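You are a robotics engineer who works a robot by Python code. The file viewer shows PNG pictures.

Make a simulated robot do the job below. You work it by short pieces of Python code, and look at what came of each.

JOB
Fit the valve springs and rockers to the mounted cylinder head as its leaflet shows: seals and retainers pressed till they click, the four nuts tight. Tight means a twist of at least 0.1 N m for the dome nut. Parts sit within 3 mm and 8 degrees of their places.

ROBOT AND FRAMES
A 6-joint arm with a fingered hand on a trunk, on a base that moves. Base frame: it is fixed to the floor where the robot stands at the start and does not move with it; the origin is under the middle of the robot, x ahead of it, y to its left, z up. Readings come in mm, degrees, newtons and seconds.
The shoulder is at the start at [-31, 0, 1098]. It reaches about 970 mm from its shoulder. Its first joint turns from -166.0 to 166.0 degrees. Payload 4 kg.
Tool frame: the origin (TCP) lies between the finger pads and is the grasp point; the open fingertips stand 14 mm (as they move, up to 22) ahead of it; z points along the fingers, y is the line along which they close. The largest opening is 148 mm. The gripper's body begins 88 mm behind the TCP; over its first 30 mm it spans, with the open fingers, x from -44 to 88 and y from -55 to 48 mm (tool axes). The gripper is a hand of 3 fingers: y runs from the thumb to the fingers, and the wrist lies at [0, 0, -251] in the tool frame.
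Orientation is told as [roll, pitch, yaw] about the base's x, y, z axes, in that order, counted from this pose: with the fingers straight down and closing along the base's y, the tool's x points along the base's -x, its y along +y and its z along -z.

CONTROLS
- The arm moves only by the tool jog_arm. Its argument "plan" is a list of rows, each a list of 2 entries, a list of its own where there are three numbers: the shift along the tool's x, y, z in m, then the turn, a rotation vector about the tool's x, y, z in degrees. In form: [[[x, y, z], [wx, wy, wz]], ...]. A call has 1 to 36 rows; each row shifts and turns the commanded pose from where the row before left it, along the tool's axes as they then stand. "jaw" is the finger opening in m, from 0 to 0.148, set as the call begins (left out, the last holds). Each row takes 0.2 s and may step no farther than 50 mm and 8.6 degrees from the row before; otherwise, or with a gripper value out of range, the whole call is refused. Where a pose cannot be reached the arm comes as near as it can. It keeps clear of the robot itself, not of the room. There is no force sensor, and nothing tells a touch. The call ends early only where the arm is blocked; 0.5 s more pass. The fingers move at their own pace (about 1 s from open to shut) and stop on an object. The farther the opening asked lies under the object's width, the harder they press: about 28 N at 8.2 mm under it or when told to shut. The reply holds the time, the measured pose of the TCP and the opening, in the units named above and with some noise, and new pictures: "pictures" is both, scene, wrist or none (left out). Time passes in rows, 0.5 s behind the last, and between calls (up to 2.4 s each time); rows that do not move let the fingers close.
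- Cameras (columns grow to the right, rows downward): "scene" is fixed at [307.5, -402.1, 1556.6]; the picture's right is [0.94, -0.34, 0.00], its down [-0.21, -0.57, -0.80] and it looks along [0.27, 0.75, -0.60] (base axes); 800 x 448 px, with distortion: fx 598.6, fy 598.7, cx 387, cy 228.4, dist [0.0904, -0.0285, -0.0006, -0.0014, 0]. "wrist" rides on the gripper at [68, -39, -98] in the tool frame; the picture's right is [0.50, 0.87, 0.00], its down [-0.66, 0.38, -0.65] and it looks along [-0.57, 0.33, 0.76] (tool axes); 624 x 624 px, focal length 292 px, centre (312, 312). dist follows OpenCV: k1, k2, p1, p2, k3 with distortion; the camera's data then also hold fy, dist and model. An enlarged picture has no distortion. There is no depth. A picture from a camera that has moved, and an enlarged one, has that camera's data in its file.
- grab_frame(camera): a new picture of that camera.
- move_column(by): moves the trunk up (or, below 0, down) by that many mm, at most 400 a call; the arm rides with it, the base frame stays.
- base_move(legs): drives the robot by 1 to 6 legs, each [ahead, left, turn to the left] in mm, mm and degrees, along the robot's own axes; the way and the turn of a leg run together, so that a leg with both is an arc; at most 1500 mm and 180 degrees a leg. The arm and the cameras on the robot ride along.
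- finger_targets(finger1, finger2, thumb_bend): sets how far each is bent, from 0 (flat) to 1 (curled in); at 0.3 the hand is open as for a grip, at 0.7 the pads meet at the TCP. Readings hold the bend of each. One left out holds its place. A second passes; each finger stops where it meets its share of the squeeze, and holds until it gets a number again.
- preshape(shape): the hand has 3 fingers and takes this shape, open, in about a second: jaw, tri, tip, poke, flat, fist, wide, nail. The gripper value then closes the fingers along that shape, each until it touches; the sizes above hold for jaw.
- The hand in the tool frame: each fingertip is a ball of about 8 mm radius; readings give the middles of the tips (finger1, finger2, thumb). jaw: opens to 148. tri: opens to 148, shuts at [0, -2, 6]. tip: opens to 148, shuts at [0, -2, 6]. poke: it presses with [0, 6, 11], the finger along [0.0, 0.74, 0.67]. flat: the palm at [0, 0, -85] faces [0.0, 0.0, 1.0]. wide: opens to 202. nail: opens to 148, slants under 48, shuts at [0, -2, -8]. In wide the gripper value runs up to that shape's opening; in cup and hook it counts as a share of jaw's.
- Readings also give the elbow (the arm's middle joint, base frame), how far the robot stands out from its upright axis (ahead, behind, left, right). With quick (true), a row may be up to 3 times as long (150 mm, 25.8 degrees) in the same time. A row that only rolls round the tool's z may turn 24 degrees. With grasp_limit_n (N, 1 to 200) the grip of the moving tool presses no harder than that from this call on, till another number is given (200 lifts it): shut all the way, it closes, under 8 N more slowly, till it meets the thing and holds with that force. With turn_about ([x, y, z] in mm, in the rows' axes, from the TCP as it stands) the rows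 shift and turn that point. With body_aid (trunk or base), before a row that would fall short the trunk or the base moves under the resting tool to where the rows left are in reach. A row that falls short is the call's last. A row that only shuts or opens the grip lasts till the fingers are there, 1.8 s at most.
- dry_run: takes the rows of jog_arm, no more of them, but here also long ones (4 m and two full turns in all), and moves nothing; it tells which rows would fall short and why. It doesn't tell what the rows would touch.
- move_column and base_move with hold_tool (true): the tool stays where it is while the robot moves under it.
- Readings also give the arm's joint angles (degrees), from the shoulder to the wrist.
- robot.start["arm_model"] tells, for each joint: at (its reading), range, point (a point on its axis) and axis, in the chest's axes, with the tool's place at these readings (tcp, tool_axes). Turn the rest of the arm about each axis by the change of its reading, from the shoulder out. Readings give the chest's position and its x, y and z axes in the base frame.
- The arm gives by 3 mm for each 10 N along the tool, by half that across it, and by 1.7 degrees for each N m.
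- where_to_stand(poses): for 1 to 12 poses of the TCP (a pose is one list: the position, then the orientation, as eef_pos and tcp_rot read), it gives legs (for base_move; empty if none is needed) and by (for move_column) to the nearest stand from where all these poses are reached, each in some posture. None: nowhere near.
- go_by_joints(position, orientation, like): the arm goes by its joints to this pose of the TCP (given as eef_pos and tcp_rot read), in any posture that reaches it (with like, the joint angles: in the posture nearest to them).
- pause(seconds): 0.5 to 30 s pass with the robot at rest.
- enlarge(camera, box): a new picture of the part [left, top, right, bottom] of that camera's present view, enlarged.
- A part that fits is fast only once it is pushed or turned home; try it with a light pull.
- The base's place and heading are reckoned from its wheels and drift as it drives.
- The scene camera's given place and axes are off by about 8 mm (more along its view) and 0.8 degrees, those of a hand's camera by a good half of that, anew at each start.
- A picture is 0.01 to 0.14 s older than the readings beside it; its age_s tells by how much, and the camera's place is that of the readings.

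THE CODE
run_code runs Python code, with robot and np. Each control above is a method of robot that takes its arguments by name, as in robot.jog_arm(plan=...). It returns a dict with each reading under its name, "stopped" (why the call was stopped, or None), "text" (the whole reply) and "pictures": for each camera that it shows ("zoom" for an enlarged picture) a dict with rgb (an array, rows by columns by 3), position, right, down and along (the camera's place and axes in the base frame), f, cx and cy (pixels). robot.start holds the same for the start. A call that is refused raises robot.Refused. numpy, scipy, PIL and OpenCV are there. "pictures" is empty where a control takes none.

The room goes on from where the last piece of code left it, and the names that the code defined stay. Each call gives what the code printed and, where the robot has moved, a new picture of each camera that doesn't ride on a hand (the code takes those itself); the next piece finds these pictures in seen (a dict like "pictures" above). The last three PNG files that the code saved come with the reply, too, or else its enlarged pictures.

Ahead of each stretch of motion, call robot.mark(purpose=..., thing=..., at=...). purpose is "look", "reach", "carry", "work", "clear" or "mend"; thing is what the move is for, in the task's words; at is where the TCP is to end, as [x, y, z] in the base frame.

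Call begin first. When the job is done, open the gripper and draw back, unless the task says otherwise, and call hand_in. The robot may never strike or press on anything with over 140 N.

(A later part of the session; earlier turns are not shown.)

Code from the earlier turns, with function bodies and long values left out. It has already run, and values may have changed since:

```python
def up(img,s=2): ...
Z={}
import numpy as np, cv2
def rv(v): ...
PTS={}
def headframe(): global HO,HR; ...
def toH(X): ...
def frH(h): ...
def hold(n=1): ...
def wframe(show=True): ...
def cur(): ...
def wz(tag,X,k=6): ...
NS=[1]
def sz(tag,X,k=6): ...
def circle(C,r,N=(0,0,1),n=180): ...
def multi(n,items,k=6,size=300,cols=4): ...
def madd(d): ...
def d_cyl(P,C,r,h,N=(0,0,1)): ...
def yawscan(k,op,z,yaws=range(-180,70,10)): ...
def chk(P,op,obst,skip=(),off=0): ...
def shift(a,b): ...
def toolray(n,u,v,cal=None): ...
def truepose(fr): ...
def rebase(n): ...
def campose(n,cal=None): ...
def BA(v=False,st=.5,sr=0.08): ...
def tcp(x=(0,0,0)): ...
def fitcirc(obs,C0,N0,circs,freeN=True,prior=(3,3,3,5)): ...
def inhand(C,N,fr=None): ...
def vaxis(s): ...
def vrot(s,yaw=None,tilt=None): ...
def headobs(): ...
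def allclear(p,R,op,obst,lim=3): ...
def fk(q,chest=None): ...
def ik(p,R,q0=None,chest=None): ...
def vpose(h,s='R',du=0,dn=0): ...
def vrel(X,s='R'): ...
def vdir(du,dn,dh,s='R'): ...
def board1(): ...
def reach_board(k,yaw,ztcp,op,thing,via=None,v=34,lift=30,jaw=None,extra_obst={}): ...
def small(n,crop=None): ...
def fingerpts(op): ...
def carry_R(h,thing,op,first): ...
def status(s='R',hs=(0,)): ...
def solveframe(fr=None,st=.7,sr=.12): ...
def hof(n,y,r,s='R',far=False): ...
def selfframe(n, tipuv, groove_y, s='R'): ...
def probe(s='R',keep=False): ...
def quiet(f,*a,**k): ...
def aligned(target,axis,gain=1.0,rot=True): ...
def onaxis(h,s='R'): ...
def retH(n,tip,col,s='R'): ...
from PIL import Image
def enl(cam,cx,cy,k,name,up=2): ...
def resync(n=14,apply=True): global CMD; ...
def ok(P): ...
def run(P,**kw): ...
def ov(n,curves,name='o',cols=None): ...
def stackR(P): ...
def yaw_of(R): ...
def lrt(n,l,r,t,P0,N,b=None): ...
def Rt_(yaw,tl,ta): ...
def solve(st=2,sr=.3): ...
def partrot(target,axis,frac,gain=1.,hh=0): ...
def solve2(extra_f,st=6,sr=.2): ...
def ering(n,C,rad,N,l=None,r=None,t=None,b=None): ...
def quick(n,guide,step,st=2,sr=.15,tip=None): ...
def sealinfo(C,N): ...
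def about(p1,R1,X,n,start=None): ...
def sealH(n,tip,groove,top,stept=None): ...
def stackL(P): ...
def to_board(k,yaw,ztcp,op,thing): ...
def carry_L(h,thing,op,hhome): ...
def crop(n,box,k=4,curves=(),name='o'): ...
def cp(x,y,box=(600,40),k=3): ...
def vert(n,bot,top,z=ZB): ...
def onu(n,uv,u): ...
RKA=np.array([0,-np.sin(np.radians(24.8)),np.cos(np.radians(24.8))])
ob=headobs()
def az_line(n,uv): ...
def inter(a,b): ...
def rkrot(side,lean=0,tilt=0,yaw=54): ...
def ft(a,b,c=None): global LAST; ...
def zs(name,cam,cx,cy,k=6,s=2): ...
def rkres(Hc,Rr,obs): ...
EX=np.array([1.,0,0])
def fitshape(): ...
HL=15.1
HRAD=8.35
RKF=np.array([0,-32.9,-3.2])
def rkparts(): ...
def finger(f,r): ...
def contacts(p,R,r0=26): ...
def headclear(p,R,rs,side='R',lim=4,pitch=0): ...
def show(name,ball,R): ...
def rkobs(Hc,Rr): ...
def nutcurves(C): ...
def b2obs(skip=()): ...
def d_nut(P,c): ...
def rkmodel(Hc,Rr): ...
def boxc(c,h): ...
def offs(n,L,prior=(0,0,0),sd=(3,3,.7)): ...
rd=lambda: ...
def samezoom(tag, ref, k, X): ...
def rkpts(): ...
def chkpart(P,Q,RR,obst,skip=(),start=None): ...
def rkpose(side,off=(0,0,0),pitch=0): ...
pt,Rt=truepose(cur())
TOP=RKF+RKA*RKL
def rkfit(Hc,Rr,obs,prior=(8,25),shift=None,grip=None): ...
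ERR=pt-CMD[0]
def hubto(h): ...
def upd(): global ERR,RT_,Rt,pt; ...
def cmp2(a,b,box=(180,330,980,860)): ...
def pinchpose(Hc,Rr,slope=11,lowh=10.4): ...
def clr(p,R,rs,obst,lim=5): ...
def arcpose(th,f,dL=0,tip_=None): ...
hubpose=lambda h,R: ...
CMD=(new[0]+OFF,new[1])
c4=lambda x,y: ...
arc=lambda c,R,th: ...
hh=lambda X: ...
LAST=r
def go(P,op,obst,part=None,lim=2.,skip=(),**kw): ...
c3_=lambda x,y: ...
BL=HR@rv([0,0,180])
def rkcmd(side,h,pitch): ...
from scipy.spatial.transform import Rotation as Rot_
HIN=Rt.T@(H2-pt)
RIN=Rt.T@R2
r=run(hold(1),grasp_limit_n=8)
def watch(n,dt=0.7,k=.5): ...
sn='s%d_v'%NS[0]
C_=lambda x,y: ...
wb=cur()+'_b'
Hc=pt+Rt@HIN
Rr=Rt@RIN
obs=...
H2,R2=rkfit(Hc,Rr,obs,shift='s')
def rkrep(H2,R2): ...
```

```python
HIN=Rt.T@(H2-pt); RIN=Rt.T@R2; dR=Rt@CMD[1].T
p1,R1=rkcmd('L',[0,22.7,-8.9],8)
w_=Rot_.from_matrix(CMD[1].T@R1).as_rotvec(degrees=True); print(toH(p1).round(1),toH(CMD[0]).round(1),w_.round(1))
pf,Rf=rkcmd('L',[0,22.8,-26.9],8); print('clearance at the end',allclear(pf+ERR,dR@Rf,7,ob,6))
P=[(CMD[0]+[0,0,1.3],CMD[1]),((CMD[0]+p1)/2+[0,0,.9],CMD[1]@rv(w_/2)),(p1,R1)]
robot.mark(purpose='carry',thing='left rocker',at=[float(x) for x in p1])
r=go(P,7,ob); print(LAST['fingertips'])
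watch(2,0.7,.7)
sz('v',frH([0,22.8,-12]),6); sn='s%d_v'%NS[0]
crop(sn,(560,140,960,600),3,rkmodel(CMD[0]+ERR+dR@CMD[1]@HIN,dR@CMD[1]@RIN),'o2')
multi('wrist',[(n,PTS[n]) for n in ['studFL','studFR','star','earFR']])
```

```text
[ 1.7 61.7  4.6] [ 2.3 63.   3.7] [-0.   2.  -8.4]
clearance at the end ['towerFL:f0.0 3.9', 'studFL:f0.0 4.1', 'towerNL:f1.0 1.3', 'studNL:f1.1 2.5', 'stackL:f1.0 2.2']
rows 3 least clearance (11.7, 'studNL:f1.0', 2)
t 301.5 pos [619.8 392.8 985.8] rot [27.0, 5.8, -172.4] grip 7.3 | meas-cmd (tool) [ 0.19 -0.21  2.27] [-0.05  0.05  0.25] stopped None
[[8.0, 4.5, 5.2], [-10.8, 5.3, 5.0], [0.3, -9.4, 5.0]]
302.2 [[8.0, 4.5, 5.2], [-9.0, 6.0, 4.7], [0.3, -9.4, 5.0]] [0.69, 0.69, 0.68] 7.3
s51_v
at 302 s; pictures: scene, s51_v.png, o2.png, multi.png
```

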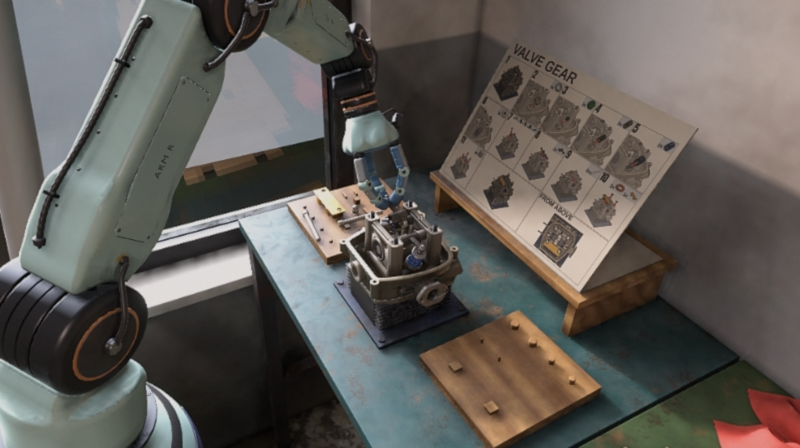

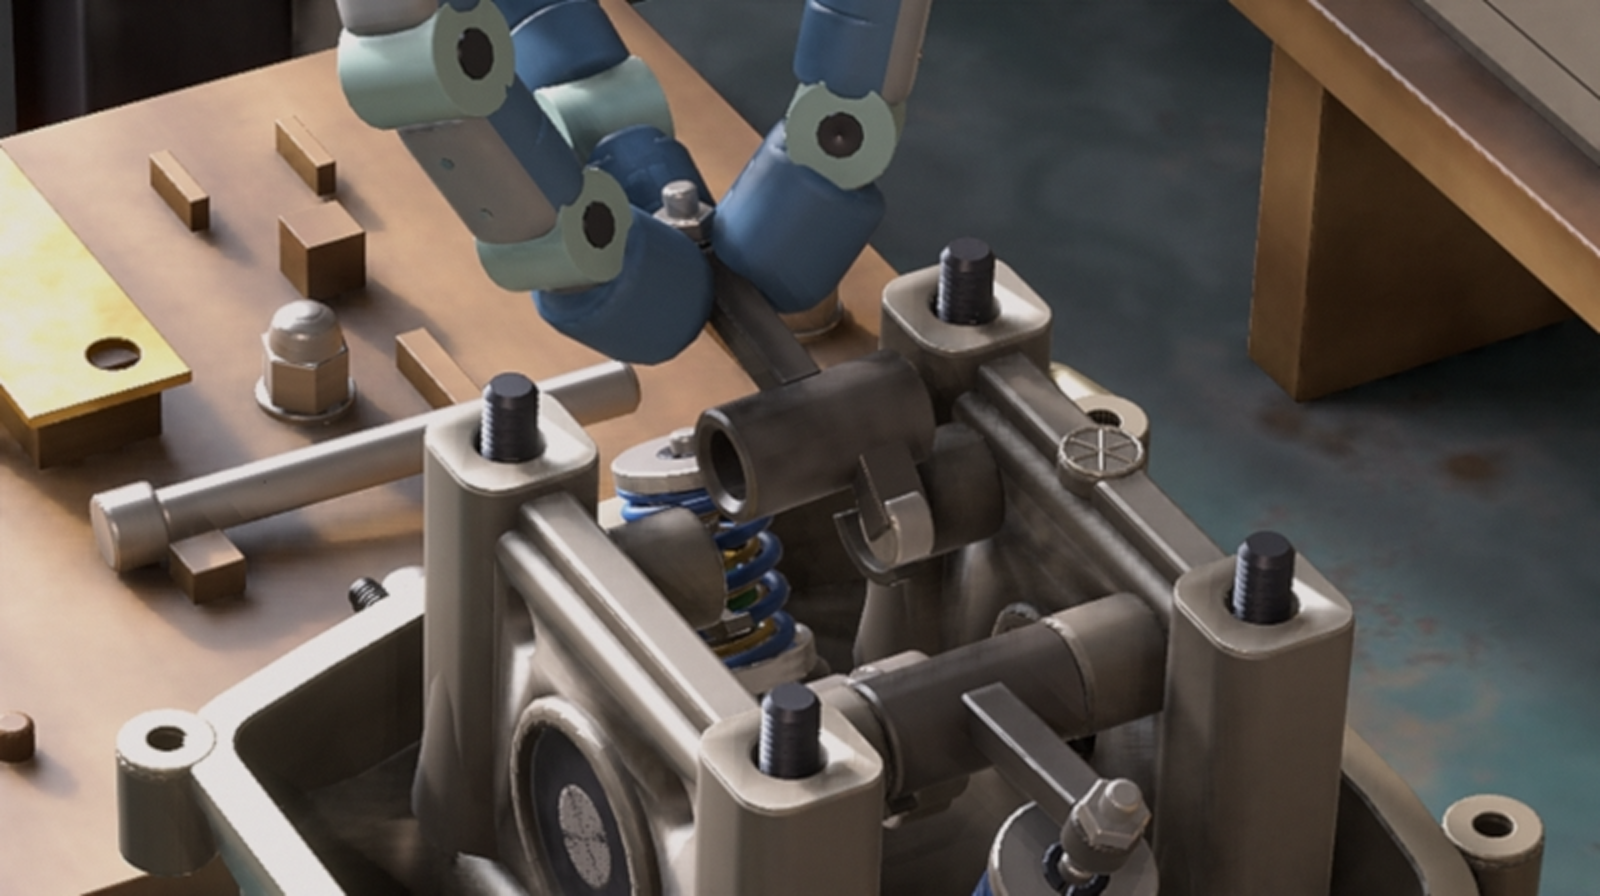

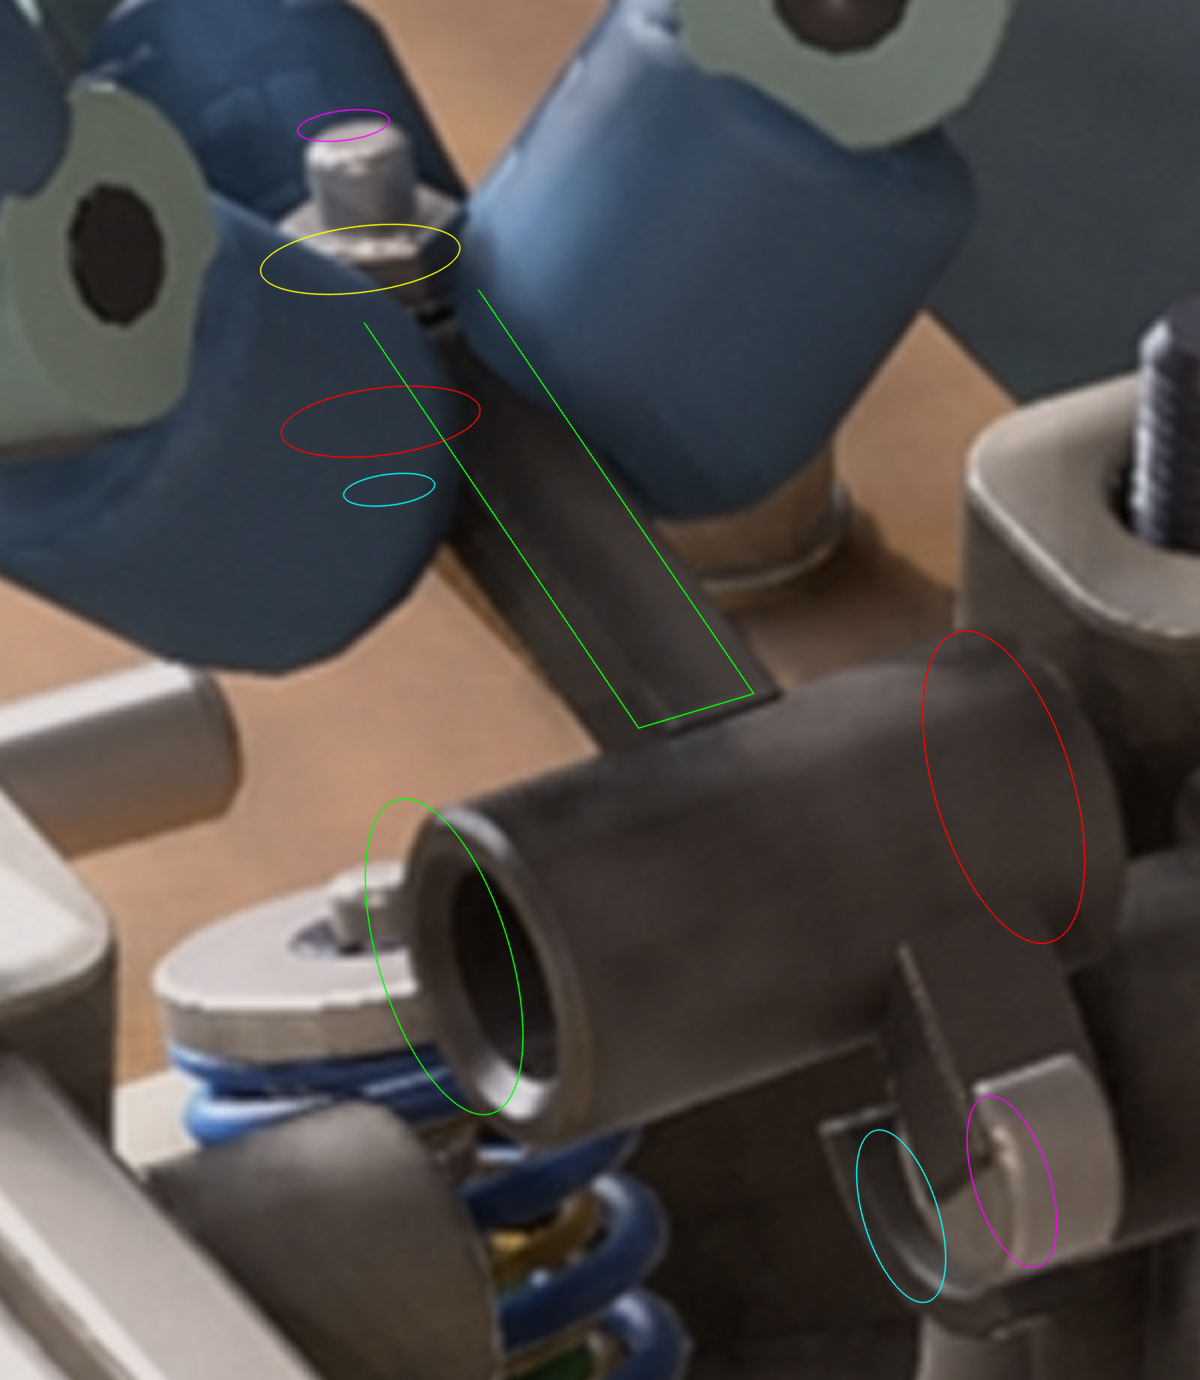

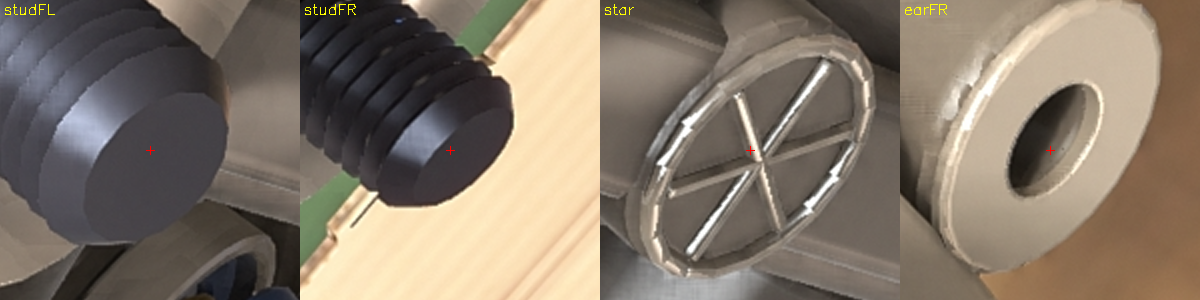

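```python
madd({'studFL':(156,167),'studFR':(462,156),'star':(760,161),'earFR':(1056,140)}); upd()
ims=[up(Z[k]['rgb']) for k in ['w139_b','w140_b']]
Image.fromarray(np.hstack([cv2.resize(i,None,fx=.8,fy=.8,interpolation=cv2.INTER_AREA) for i in ims]).astype(np.uint8)).save('cmpC.png')
ov('w140_b',rkmodel(pt+Rt@HIN,Rt@RIN),'p3')
```

```text
w140 [-0.31 -0.   -0.19  0.42 -0.86 -2.27] res px [ 1.  0.  1.  0.  0.  1. -2. -2.]
true-cmd (head frame) [-0.02 -1.12 -1.82] hub [ 0.69 22.42 -9.73]
at 302 s; pictures: cmpC.png, p3.png
```

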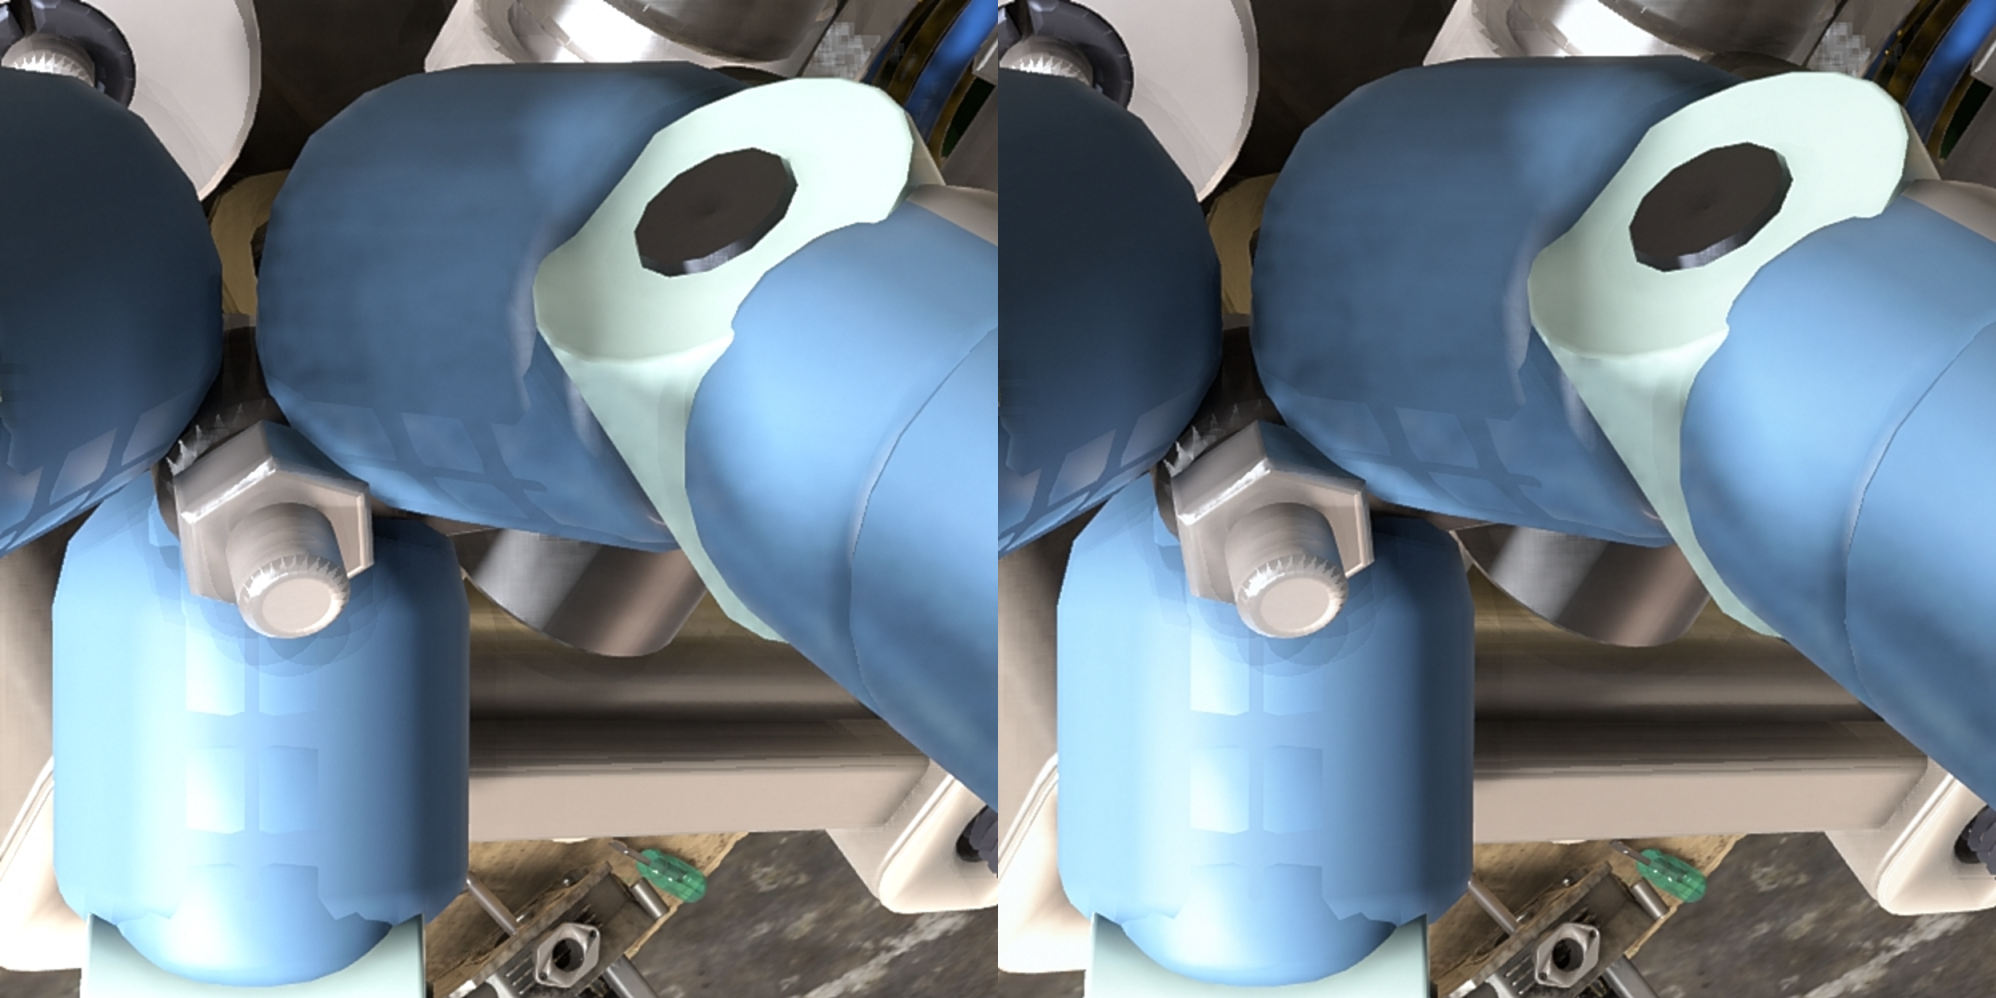

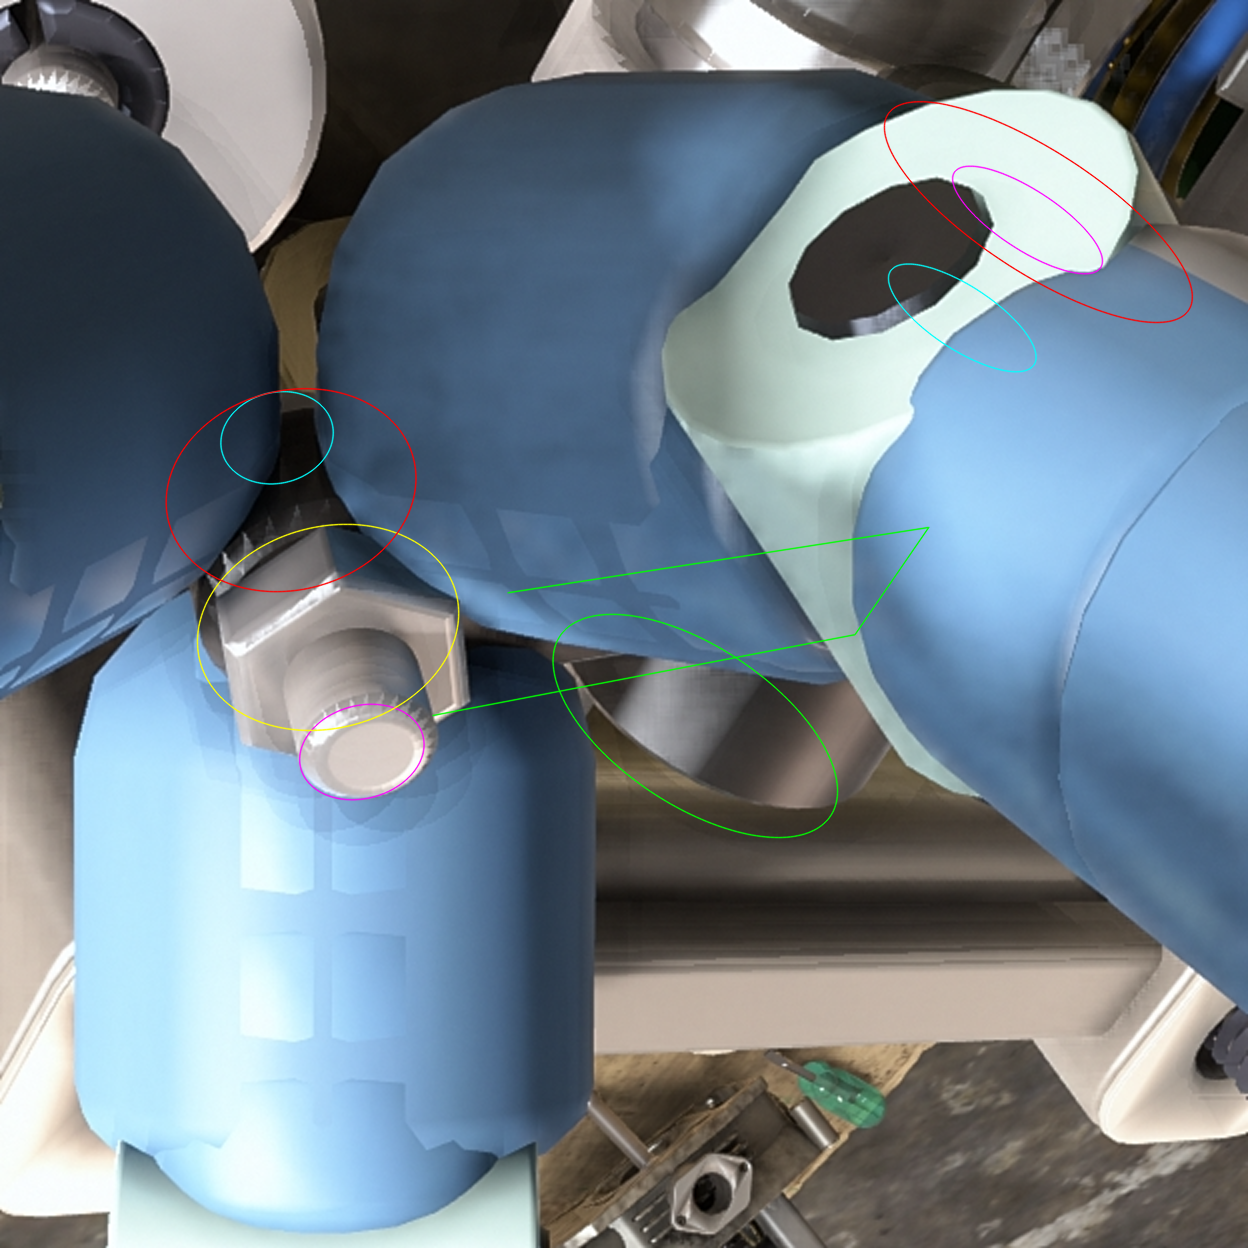

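```python
wb='w140_b'; Hc=pt+Rt@HIN; Rr=Rt@RIN
obs=[(wb,'pt',(371,754),TOP),
 (wb,'circ',(585,684),(HL-.5,0,0),EX,HRAD),(wb,'circ',(690,771),(HL-.5,0,0),EX,HRAD),(wb,'circ',(800,807),(HL-.5,0,0),EX,HRAD),(wb,'sil',(875,762)),
 (wb,'circ',(940,64),(-HL,0,0),EX,HRAD-.5),
 (sn,'pt',C_(501,970),(HL,0,0)),(sn,'sil',C_(560,772)),(sn,'sil',C_(880,668)),(sn,'sil',C_(640,1120)),(sn,'sil',C_(850,1048)),
 (sn,'circ',C_(1122,870),(-HL+.5,0,0),EX,HRAD),(sn,'circ',C_(407,900),(HL-.3,0,0),EX,HRAD-.2),(sn,'pt',C_(356,143),TOP)]
H2,R2=rkfit(Hc,Rr,obs,shift='s'); rkrep(H2,R2)
print('adjuster boss',toH(H2+R2@(RKF+RKA*7)).round(2))
ov(wb,rkmodel(H2,R2),'p1'); crop(sn,(560,140,960,600),3,rkmodel(H2,R2),'p2')
```

```text
res [-0.3  0.1  0.5  0.4 -1.1 -1.2  0.3 -1.5  2.1 -0.4 -0.7  0.3  0.1 -0.4  0.4  1.1 -0.3] sd [0.2  0.34 0.37 0.18 0.88 0.47] shift [0.3 0.4 0.5]
hub [  1.86  22.09 -10.95] rot vs BL [-9.3 -0.6  2.6] hub axis in head [-1.   -0.05  0.01]
-1 [ 16.2  22.8 -19.4] 7.31
1 [-12.6  22.2 -19.2] 7.54
adjuster boss [ 0.32 56.91 -2.06]
at 302 s; pictures: p1.png, p2.png
```

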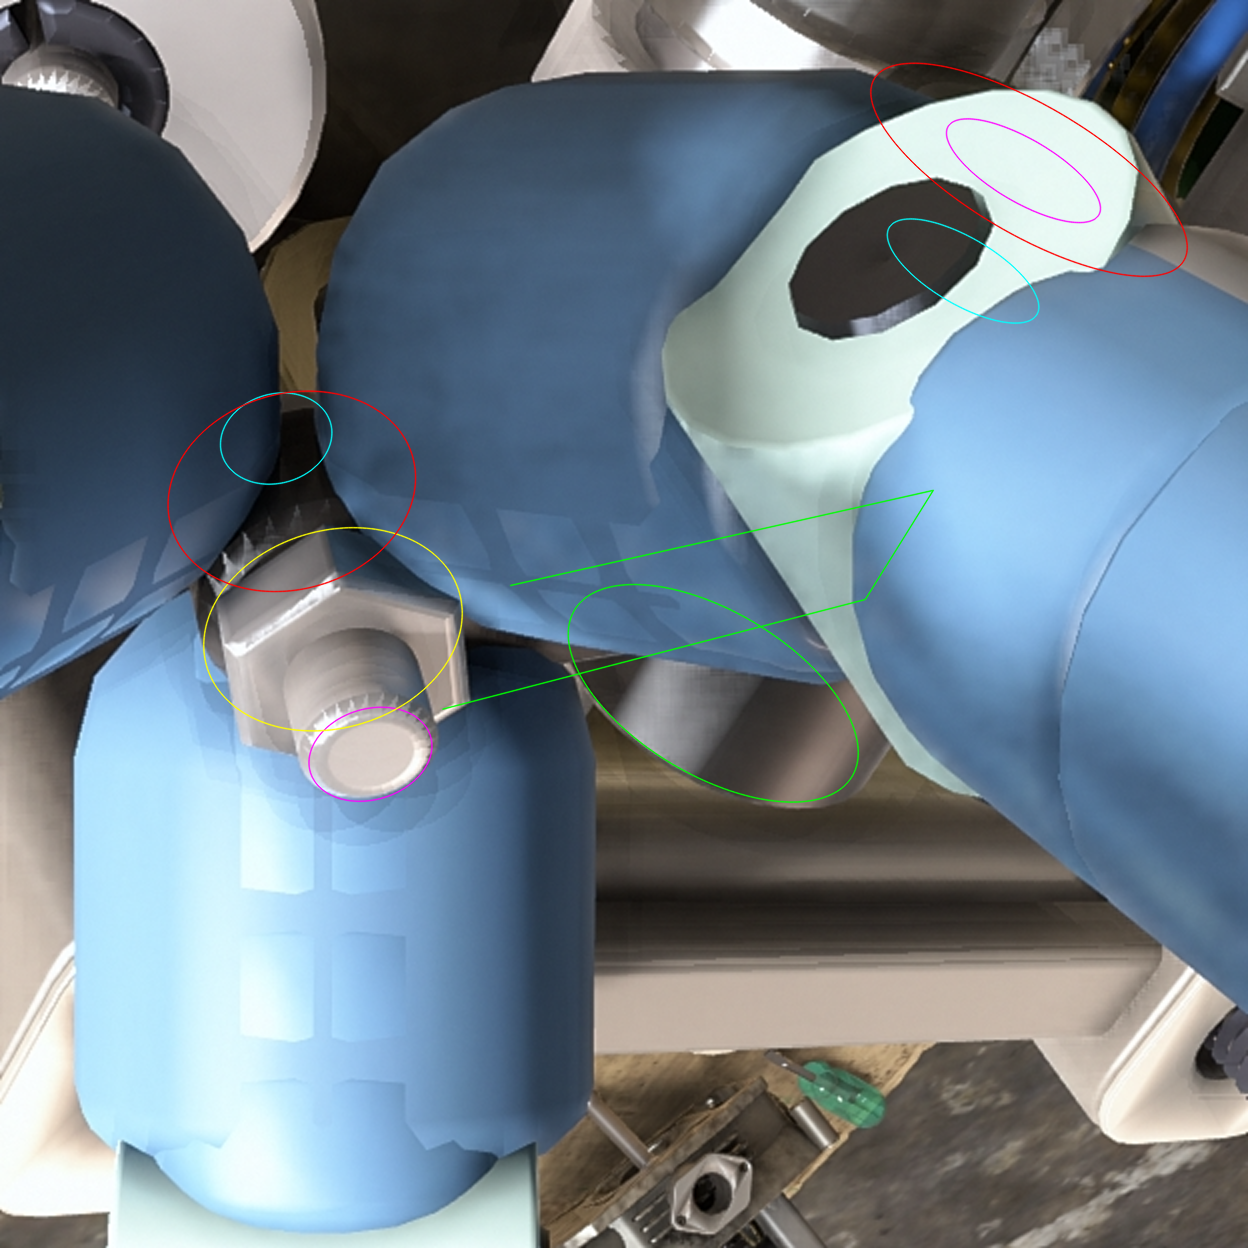

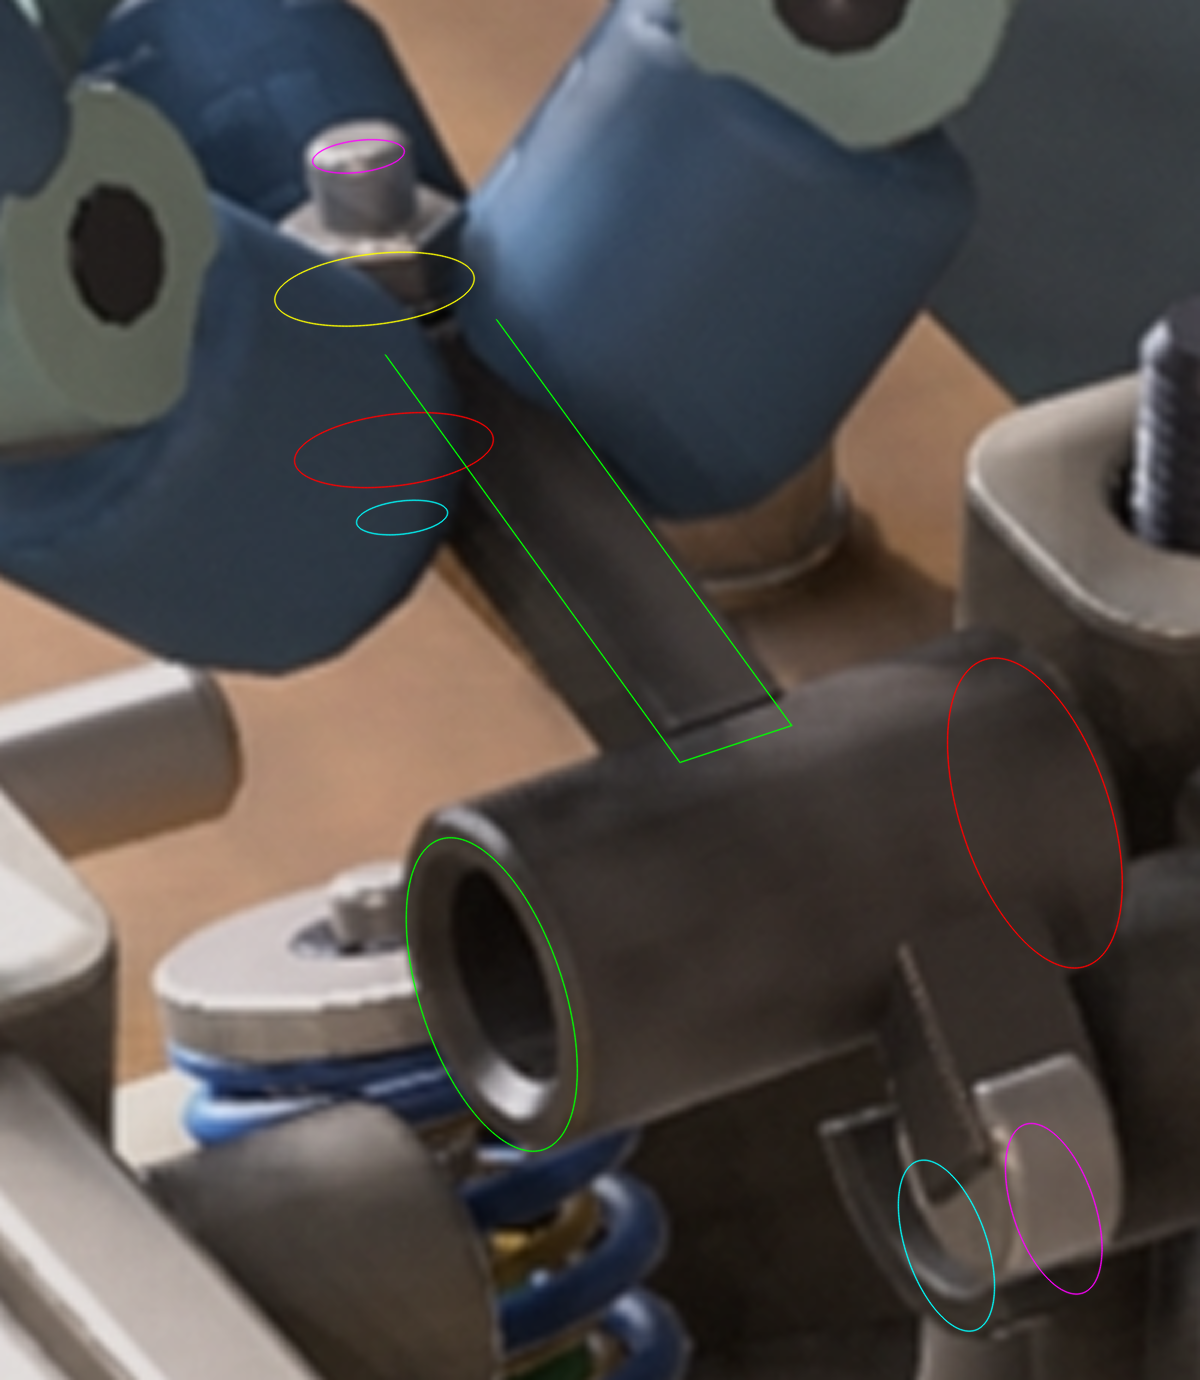

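```python
HIN=Rt.T@(H2-pt); RIN=Rt.T@R2; dR=Rt@CMD[1].T
def rk2cmd(H,R):
    Rr_=R@RIN.T; return H-Rr_@HIN-ERR, dR.T@Rr_
def rkturn(H,R,X,w): Q=rv(w); return X+Q@(H-X),Q@R
K=frH([16,22.8,-19]); S=[]
H3,R3=rkturn(H2,R2,K,R2[:,1]*3.0); 
G=H3+R3@(RKF+RKA*7); sh=HR@[-toH(G)[0],0.3,0]; 
S.append((H3+sh*.5,R3))
H4,R4=H3+sh,R3; G=G+sh
for a,dz in ((-4,-.2),(-8,-.5),(-8,-1.3),(-7,-2.1)):
    H5,R5=rkturn(H4,R4,G,R4@RKA*a); S.append((H5+[0,0,dz],R5))
for H_,R_ in S: rkrep(H_,R_); print('  adj',toH(H_+R_@(RKF+RKA*7)).round(1))
P=[rk2cmd(*s) for s in S]
print([ (toH(p).round(1), Rot_.from_matrix(CMD[1].T@R).as_rotvec(degrees=True).round(1)) for p,R in P])
print(chk(P,7,ob,()))
```

```text
hub [  1.58  22.34 -11.69] rot vs BL [-9.3  2.4  2.3] hub axis in head [-1.   -0.04 -0.04]
-1 [ 16.3  22.8 -19.4] 7.32
1 [-12.4  22.5 -20.7] 6.05
  adj [-0.1 57.2 -2.8]
hub [ -0.47  22.48 -12.01] rot vs BL [-9.4  3.8 -1.4] hub axis in head [-1.    0.03 -0.06]
-1 [ 14.4  22.  -19.4] 7.3
1 [-14.3  22.8 -21.3] 5.45
  adj [ 0.  57.3 -3. ]
hub [ -2.64  22.62 -12.47] rot vs BL [-9.5  5.1 -5.2] hub axis in head [-0.99  0.1  -0.08]
-1 [ 12.4  21.8 -19.6] 7.15
1 [-16.3  23.2 -21.9] 4.8
  adj [-0.  57.3 -3.3]
hub [ -2.64  22.62 -13.27] rot vs BL [-9.5  5.1 -5.2] hub axis in head [-0.99  0.1  -0.08]
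-1 [ 12.4  21.8 -20.4] 6.36
1 [-16.3  23.2 -22.7] 4.01
  adj [-0.  57.3 -4.1]
hub [ -2.1   22.57 -14.03] rot vs BL [-9.5  4.8 -4.2] hub axis in head [-0.99  0.08 -0.08]
-1 [ 12.9  22.  -21.2] 5.52
1 [-15.8  22.9 -23.4] 3.29
  adj [ 0.  57.3 -4.9]
[(array([ 1. , 61.9,  3.9]), array([0.1, 2.4, 1.8])), (array([ 1.3, 62. ,  3.7]), array([-0.1,  1.6,  5.7])), (array([ 1.4, 61.9,  3.5]), array([-0.4,  0.8,  9.6])), (array([ 1.4, 61.9,  2.7]), array([-0.4,  0.8,  9.6])), (array([ 1.4, 61.9,  1.9]), array([-0.3,  1. ,  8.6]))]
rows 5 least clearance (9.5, 'studNL:f1.0', 4)
9.5
at 302 s; pictures: none, as the robot has not moved
```

```python
robot.mark(purpose='carry',thing='left rocker',at=[float(x) for x in P[-1][0]])
r=go(P,7,ob); print(LAST['fingertips'])
wframe(False); quiet(wz,'b',tcp([-3,16,12]),6)
sz('v',frH([0,22.8,-12]),6); sn='s%d_v'%NS[0]
crop(sn,(560,140,960,600),3,rkmodel(frH([0,22.7,-14]),BL@rv([-9.5,0,0])),'o2')
multi('wrist',[(n,PTS[n]) for n in ['studFL','studFR','star','earFR']])
```

```text
rows 5 least clearance (9.5, 'studNL:f1.0', 4)
t 303.5 pos [618.9 392.7 984.9] rot [26.2, 10.5, -179.8] grip 7.3 | meas-cmd (tool) [-0.14  0.81  0.69] [-0.    0.    0.27] stopped None
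[[7.7, 3.7, 6.6], [-9.0, 6.0, 4.7], [0.3, -9.4, 5.0]]
frame w141
s52_v
at 304 s; pictures: scene, s52_v.png, o2.png, multi.png
```

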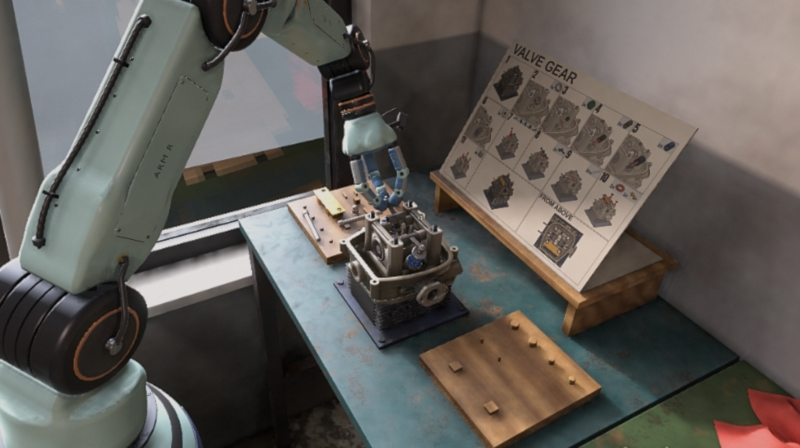

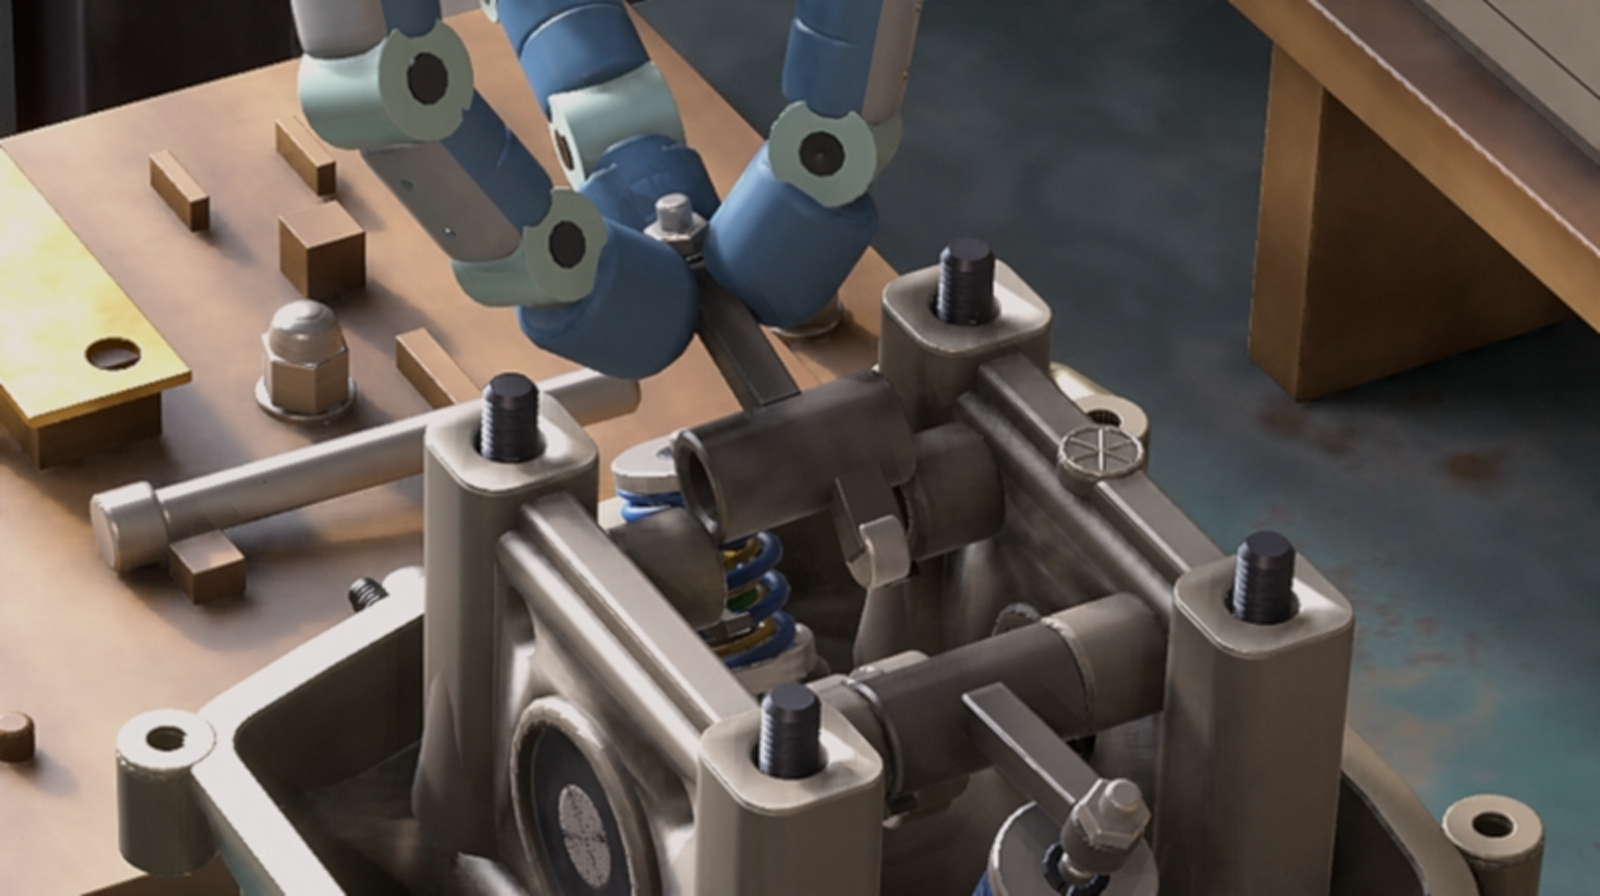

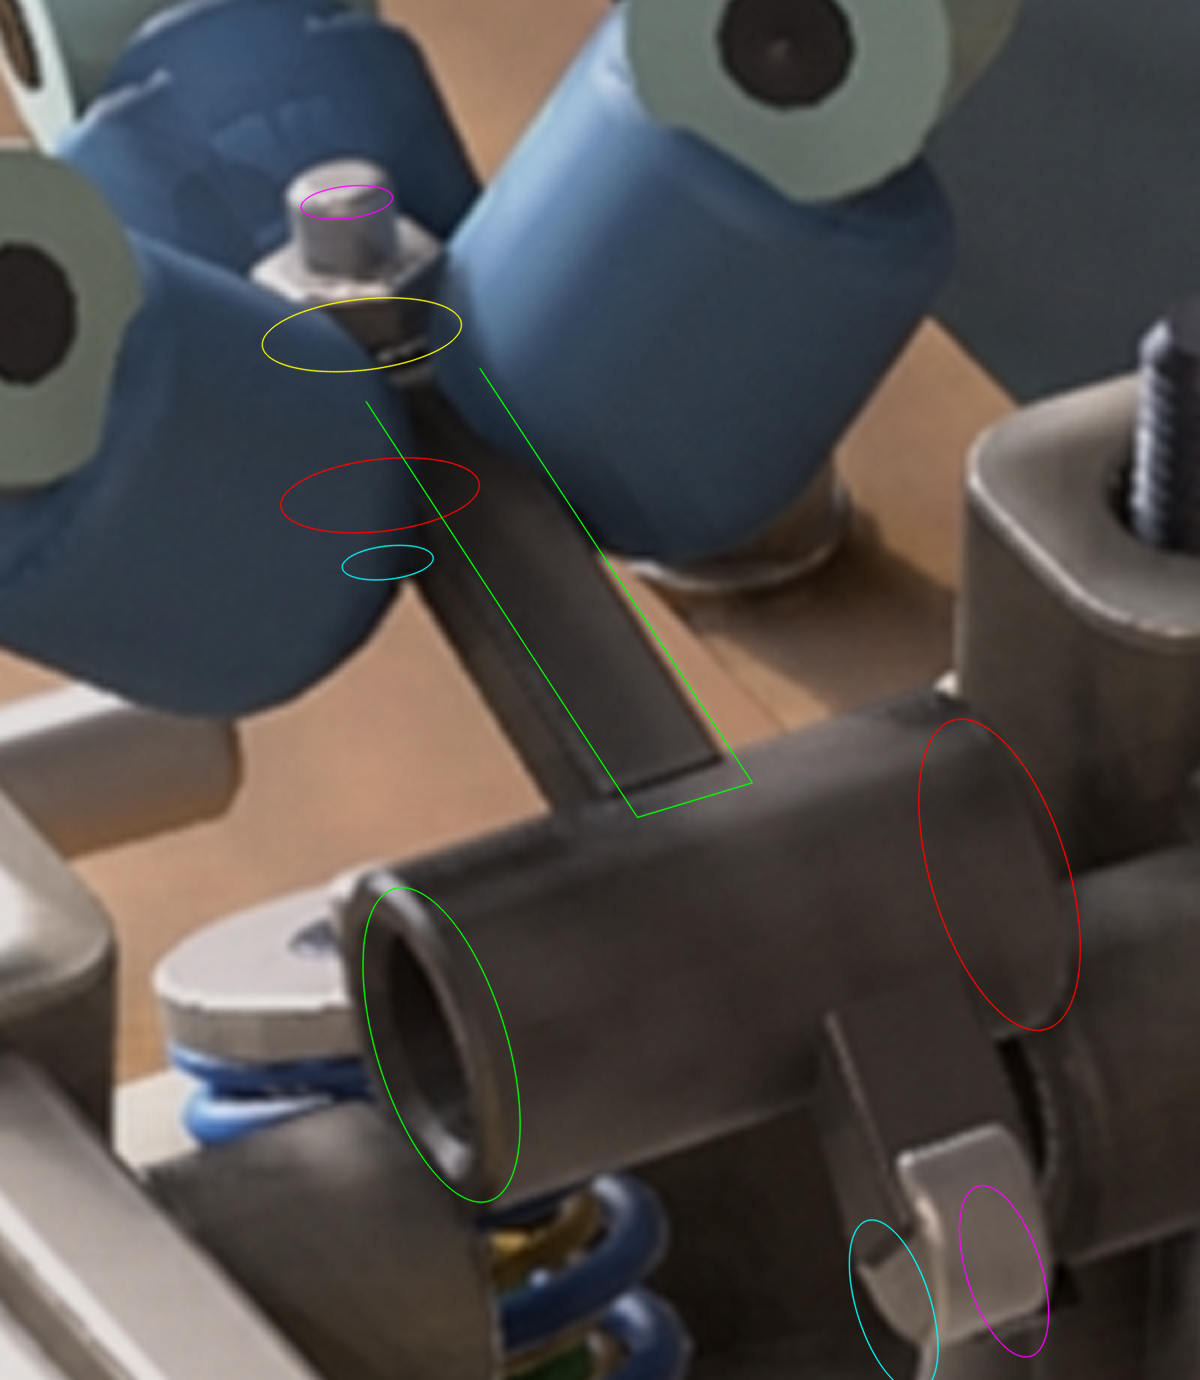

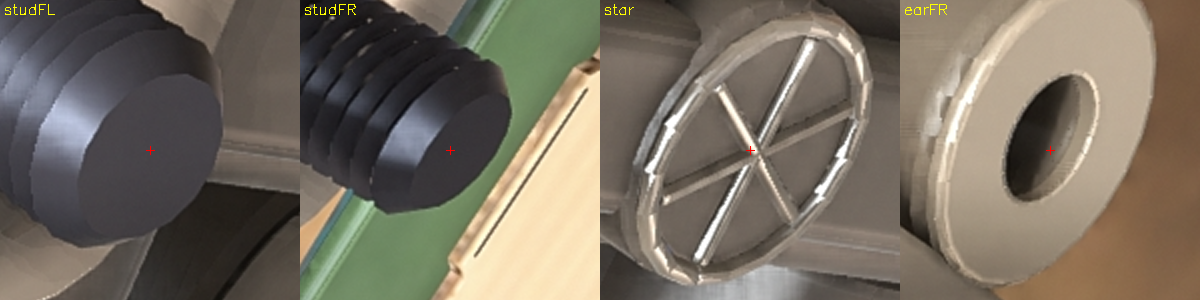

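```python
madd({'studFL':(149,153),'studFR':(459,146),'star':(756,150),'earFR':(1053,137)}); upd()
wb='w141_b'; Hc=pt+Rt@HIN; Rr=Rt@RIN
obs=[(sn,'pt',C_(417,1040),(HL,0,0)),(sn,'sil',C_(480,836)),(sn,'sil',C_(840,718)),(sn,'sil',C_(560,1184)),(sn,'sil',C_(780,1110)),
 (sn,'circ',C_(1066,920),(-HL+.5,0,0),EX,HRAD),(sn,'circ',C_(340,930),(HL-.3,0,0),EX,HRAD-.2),(sn,'pt',C_(338,184),TOP)]
H2,R2=rkfit(Hc,Rr,obs,shift='s'); rkrep(H2,R2)
ov(wb,rkmodel(H2,R2),'p1')
```

```text
w141 [-0.1  -0.02 -0.23  0.25 -0.77 -0.99] res px [ 1.  0.  1.  0.  0.  0. -2. -1.]
true-cmd (head frame) [-0.11 -0.68 -0.88] hub [ -2.2   23.07 -13.23]
res [-0.1  0.3 -0.6  0.1  0.2 -0.3  0.8  1.2 -0.2 -0.1] sd [1.69 3.92 3.09 0.91 1.39 1.01] shift [-0. -0.  0.]
hub [-3.44 18.39 -9.47] rot vs BL [-9.5  3.3 -2.1] hub axis in head [-1.    0.04 -0.05]
-1 [ 11.5  19.9 -16.8] 10.3
1 [-17.3  21.1 -18.3] 8.52
at 304 s; pictures: p1.png
```

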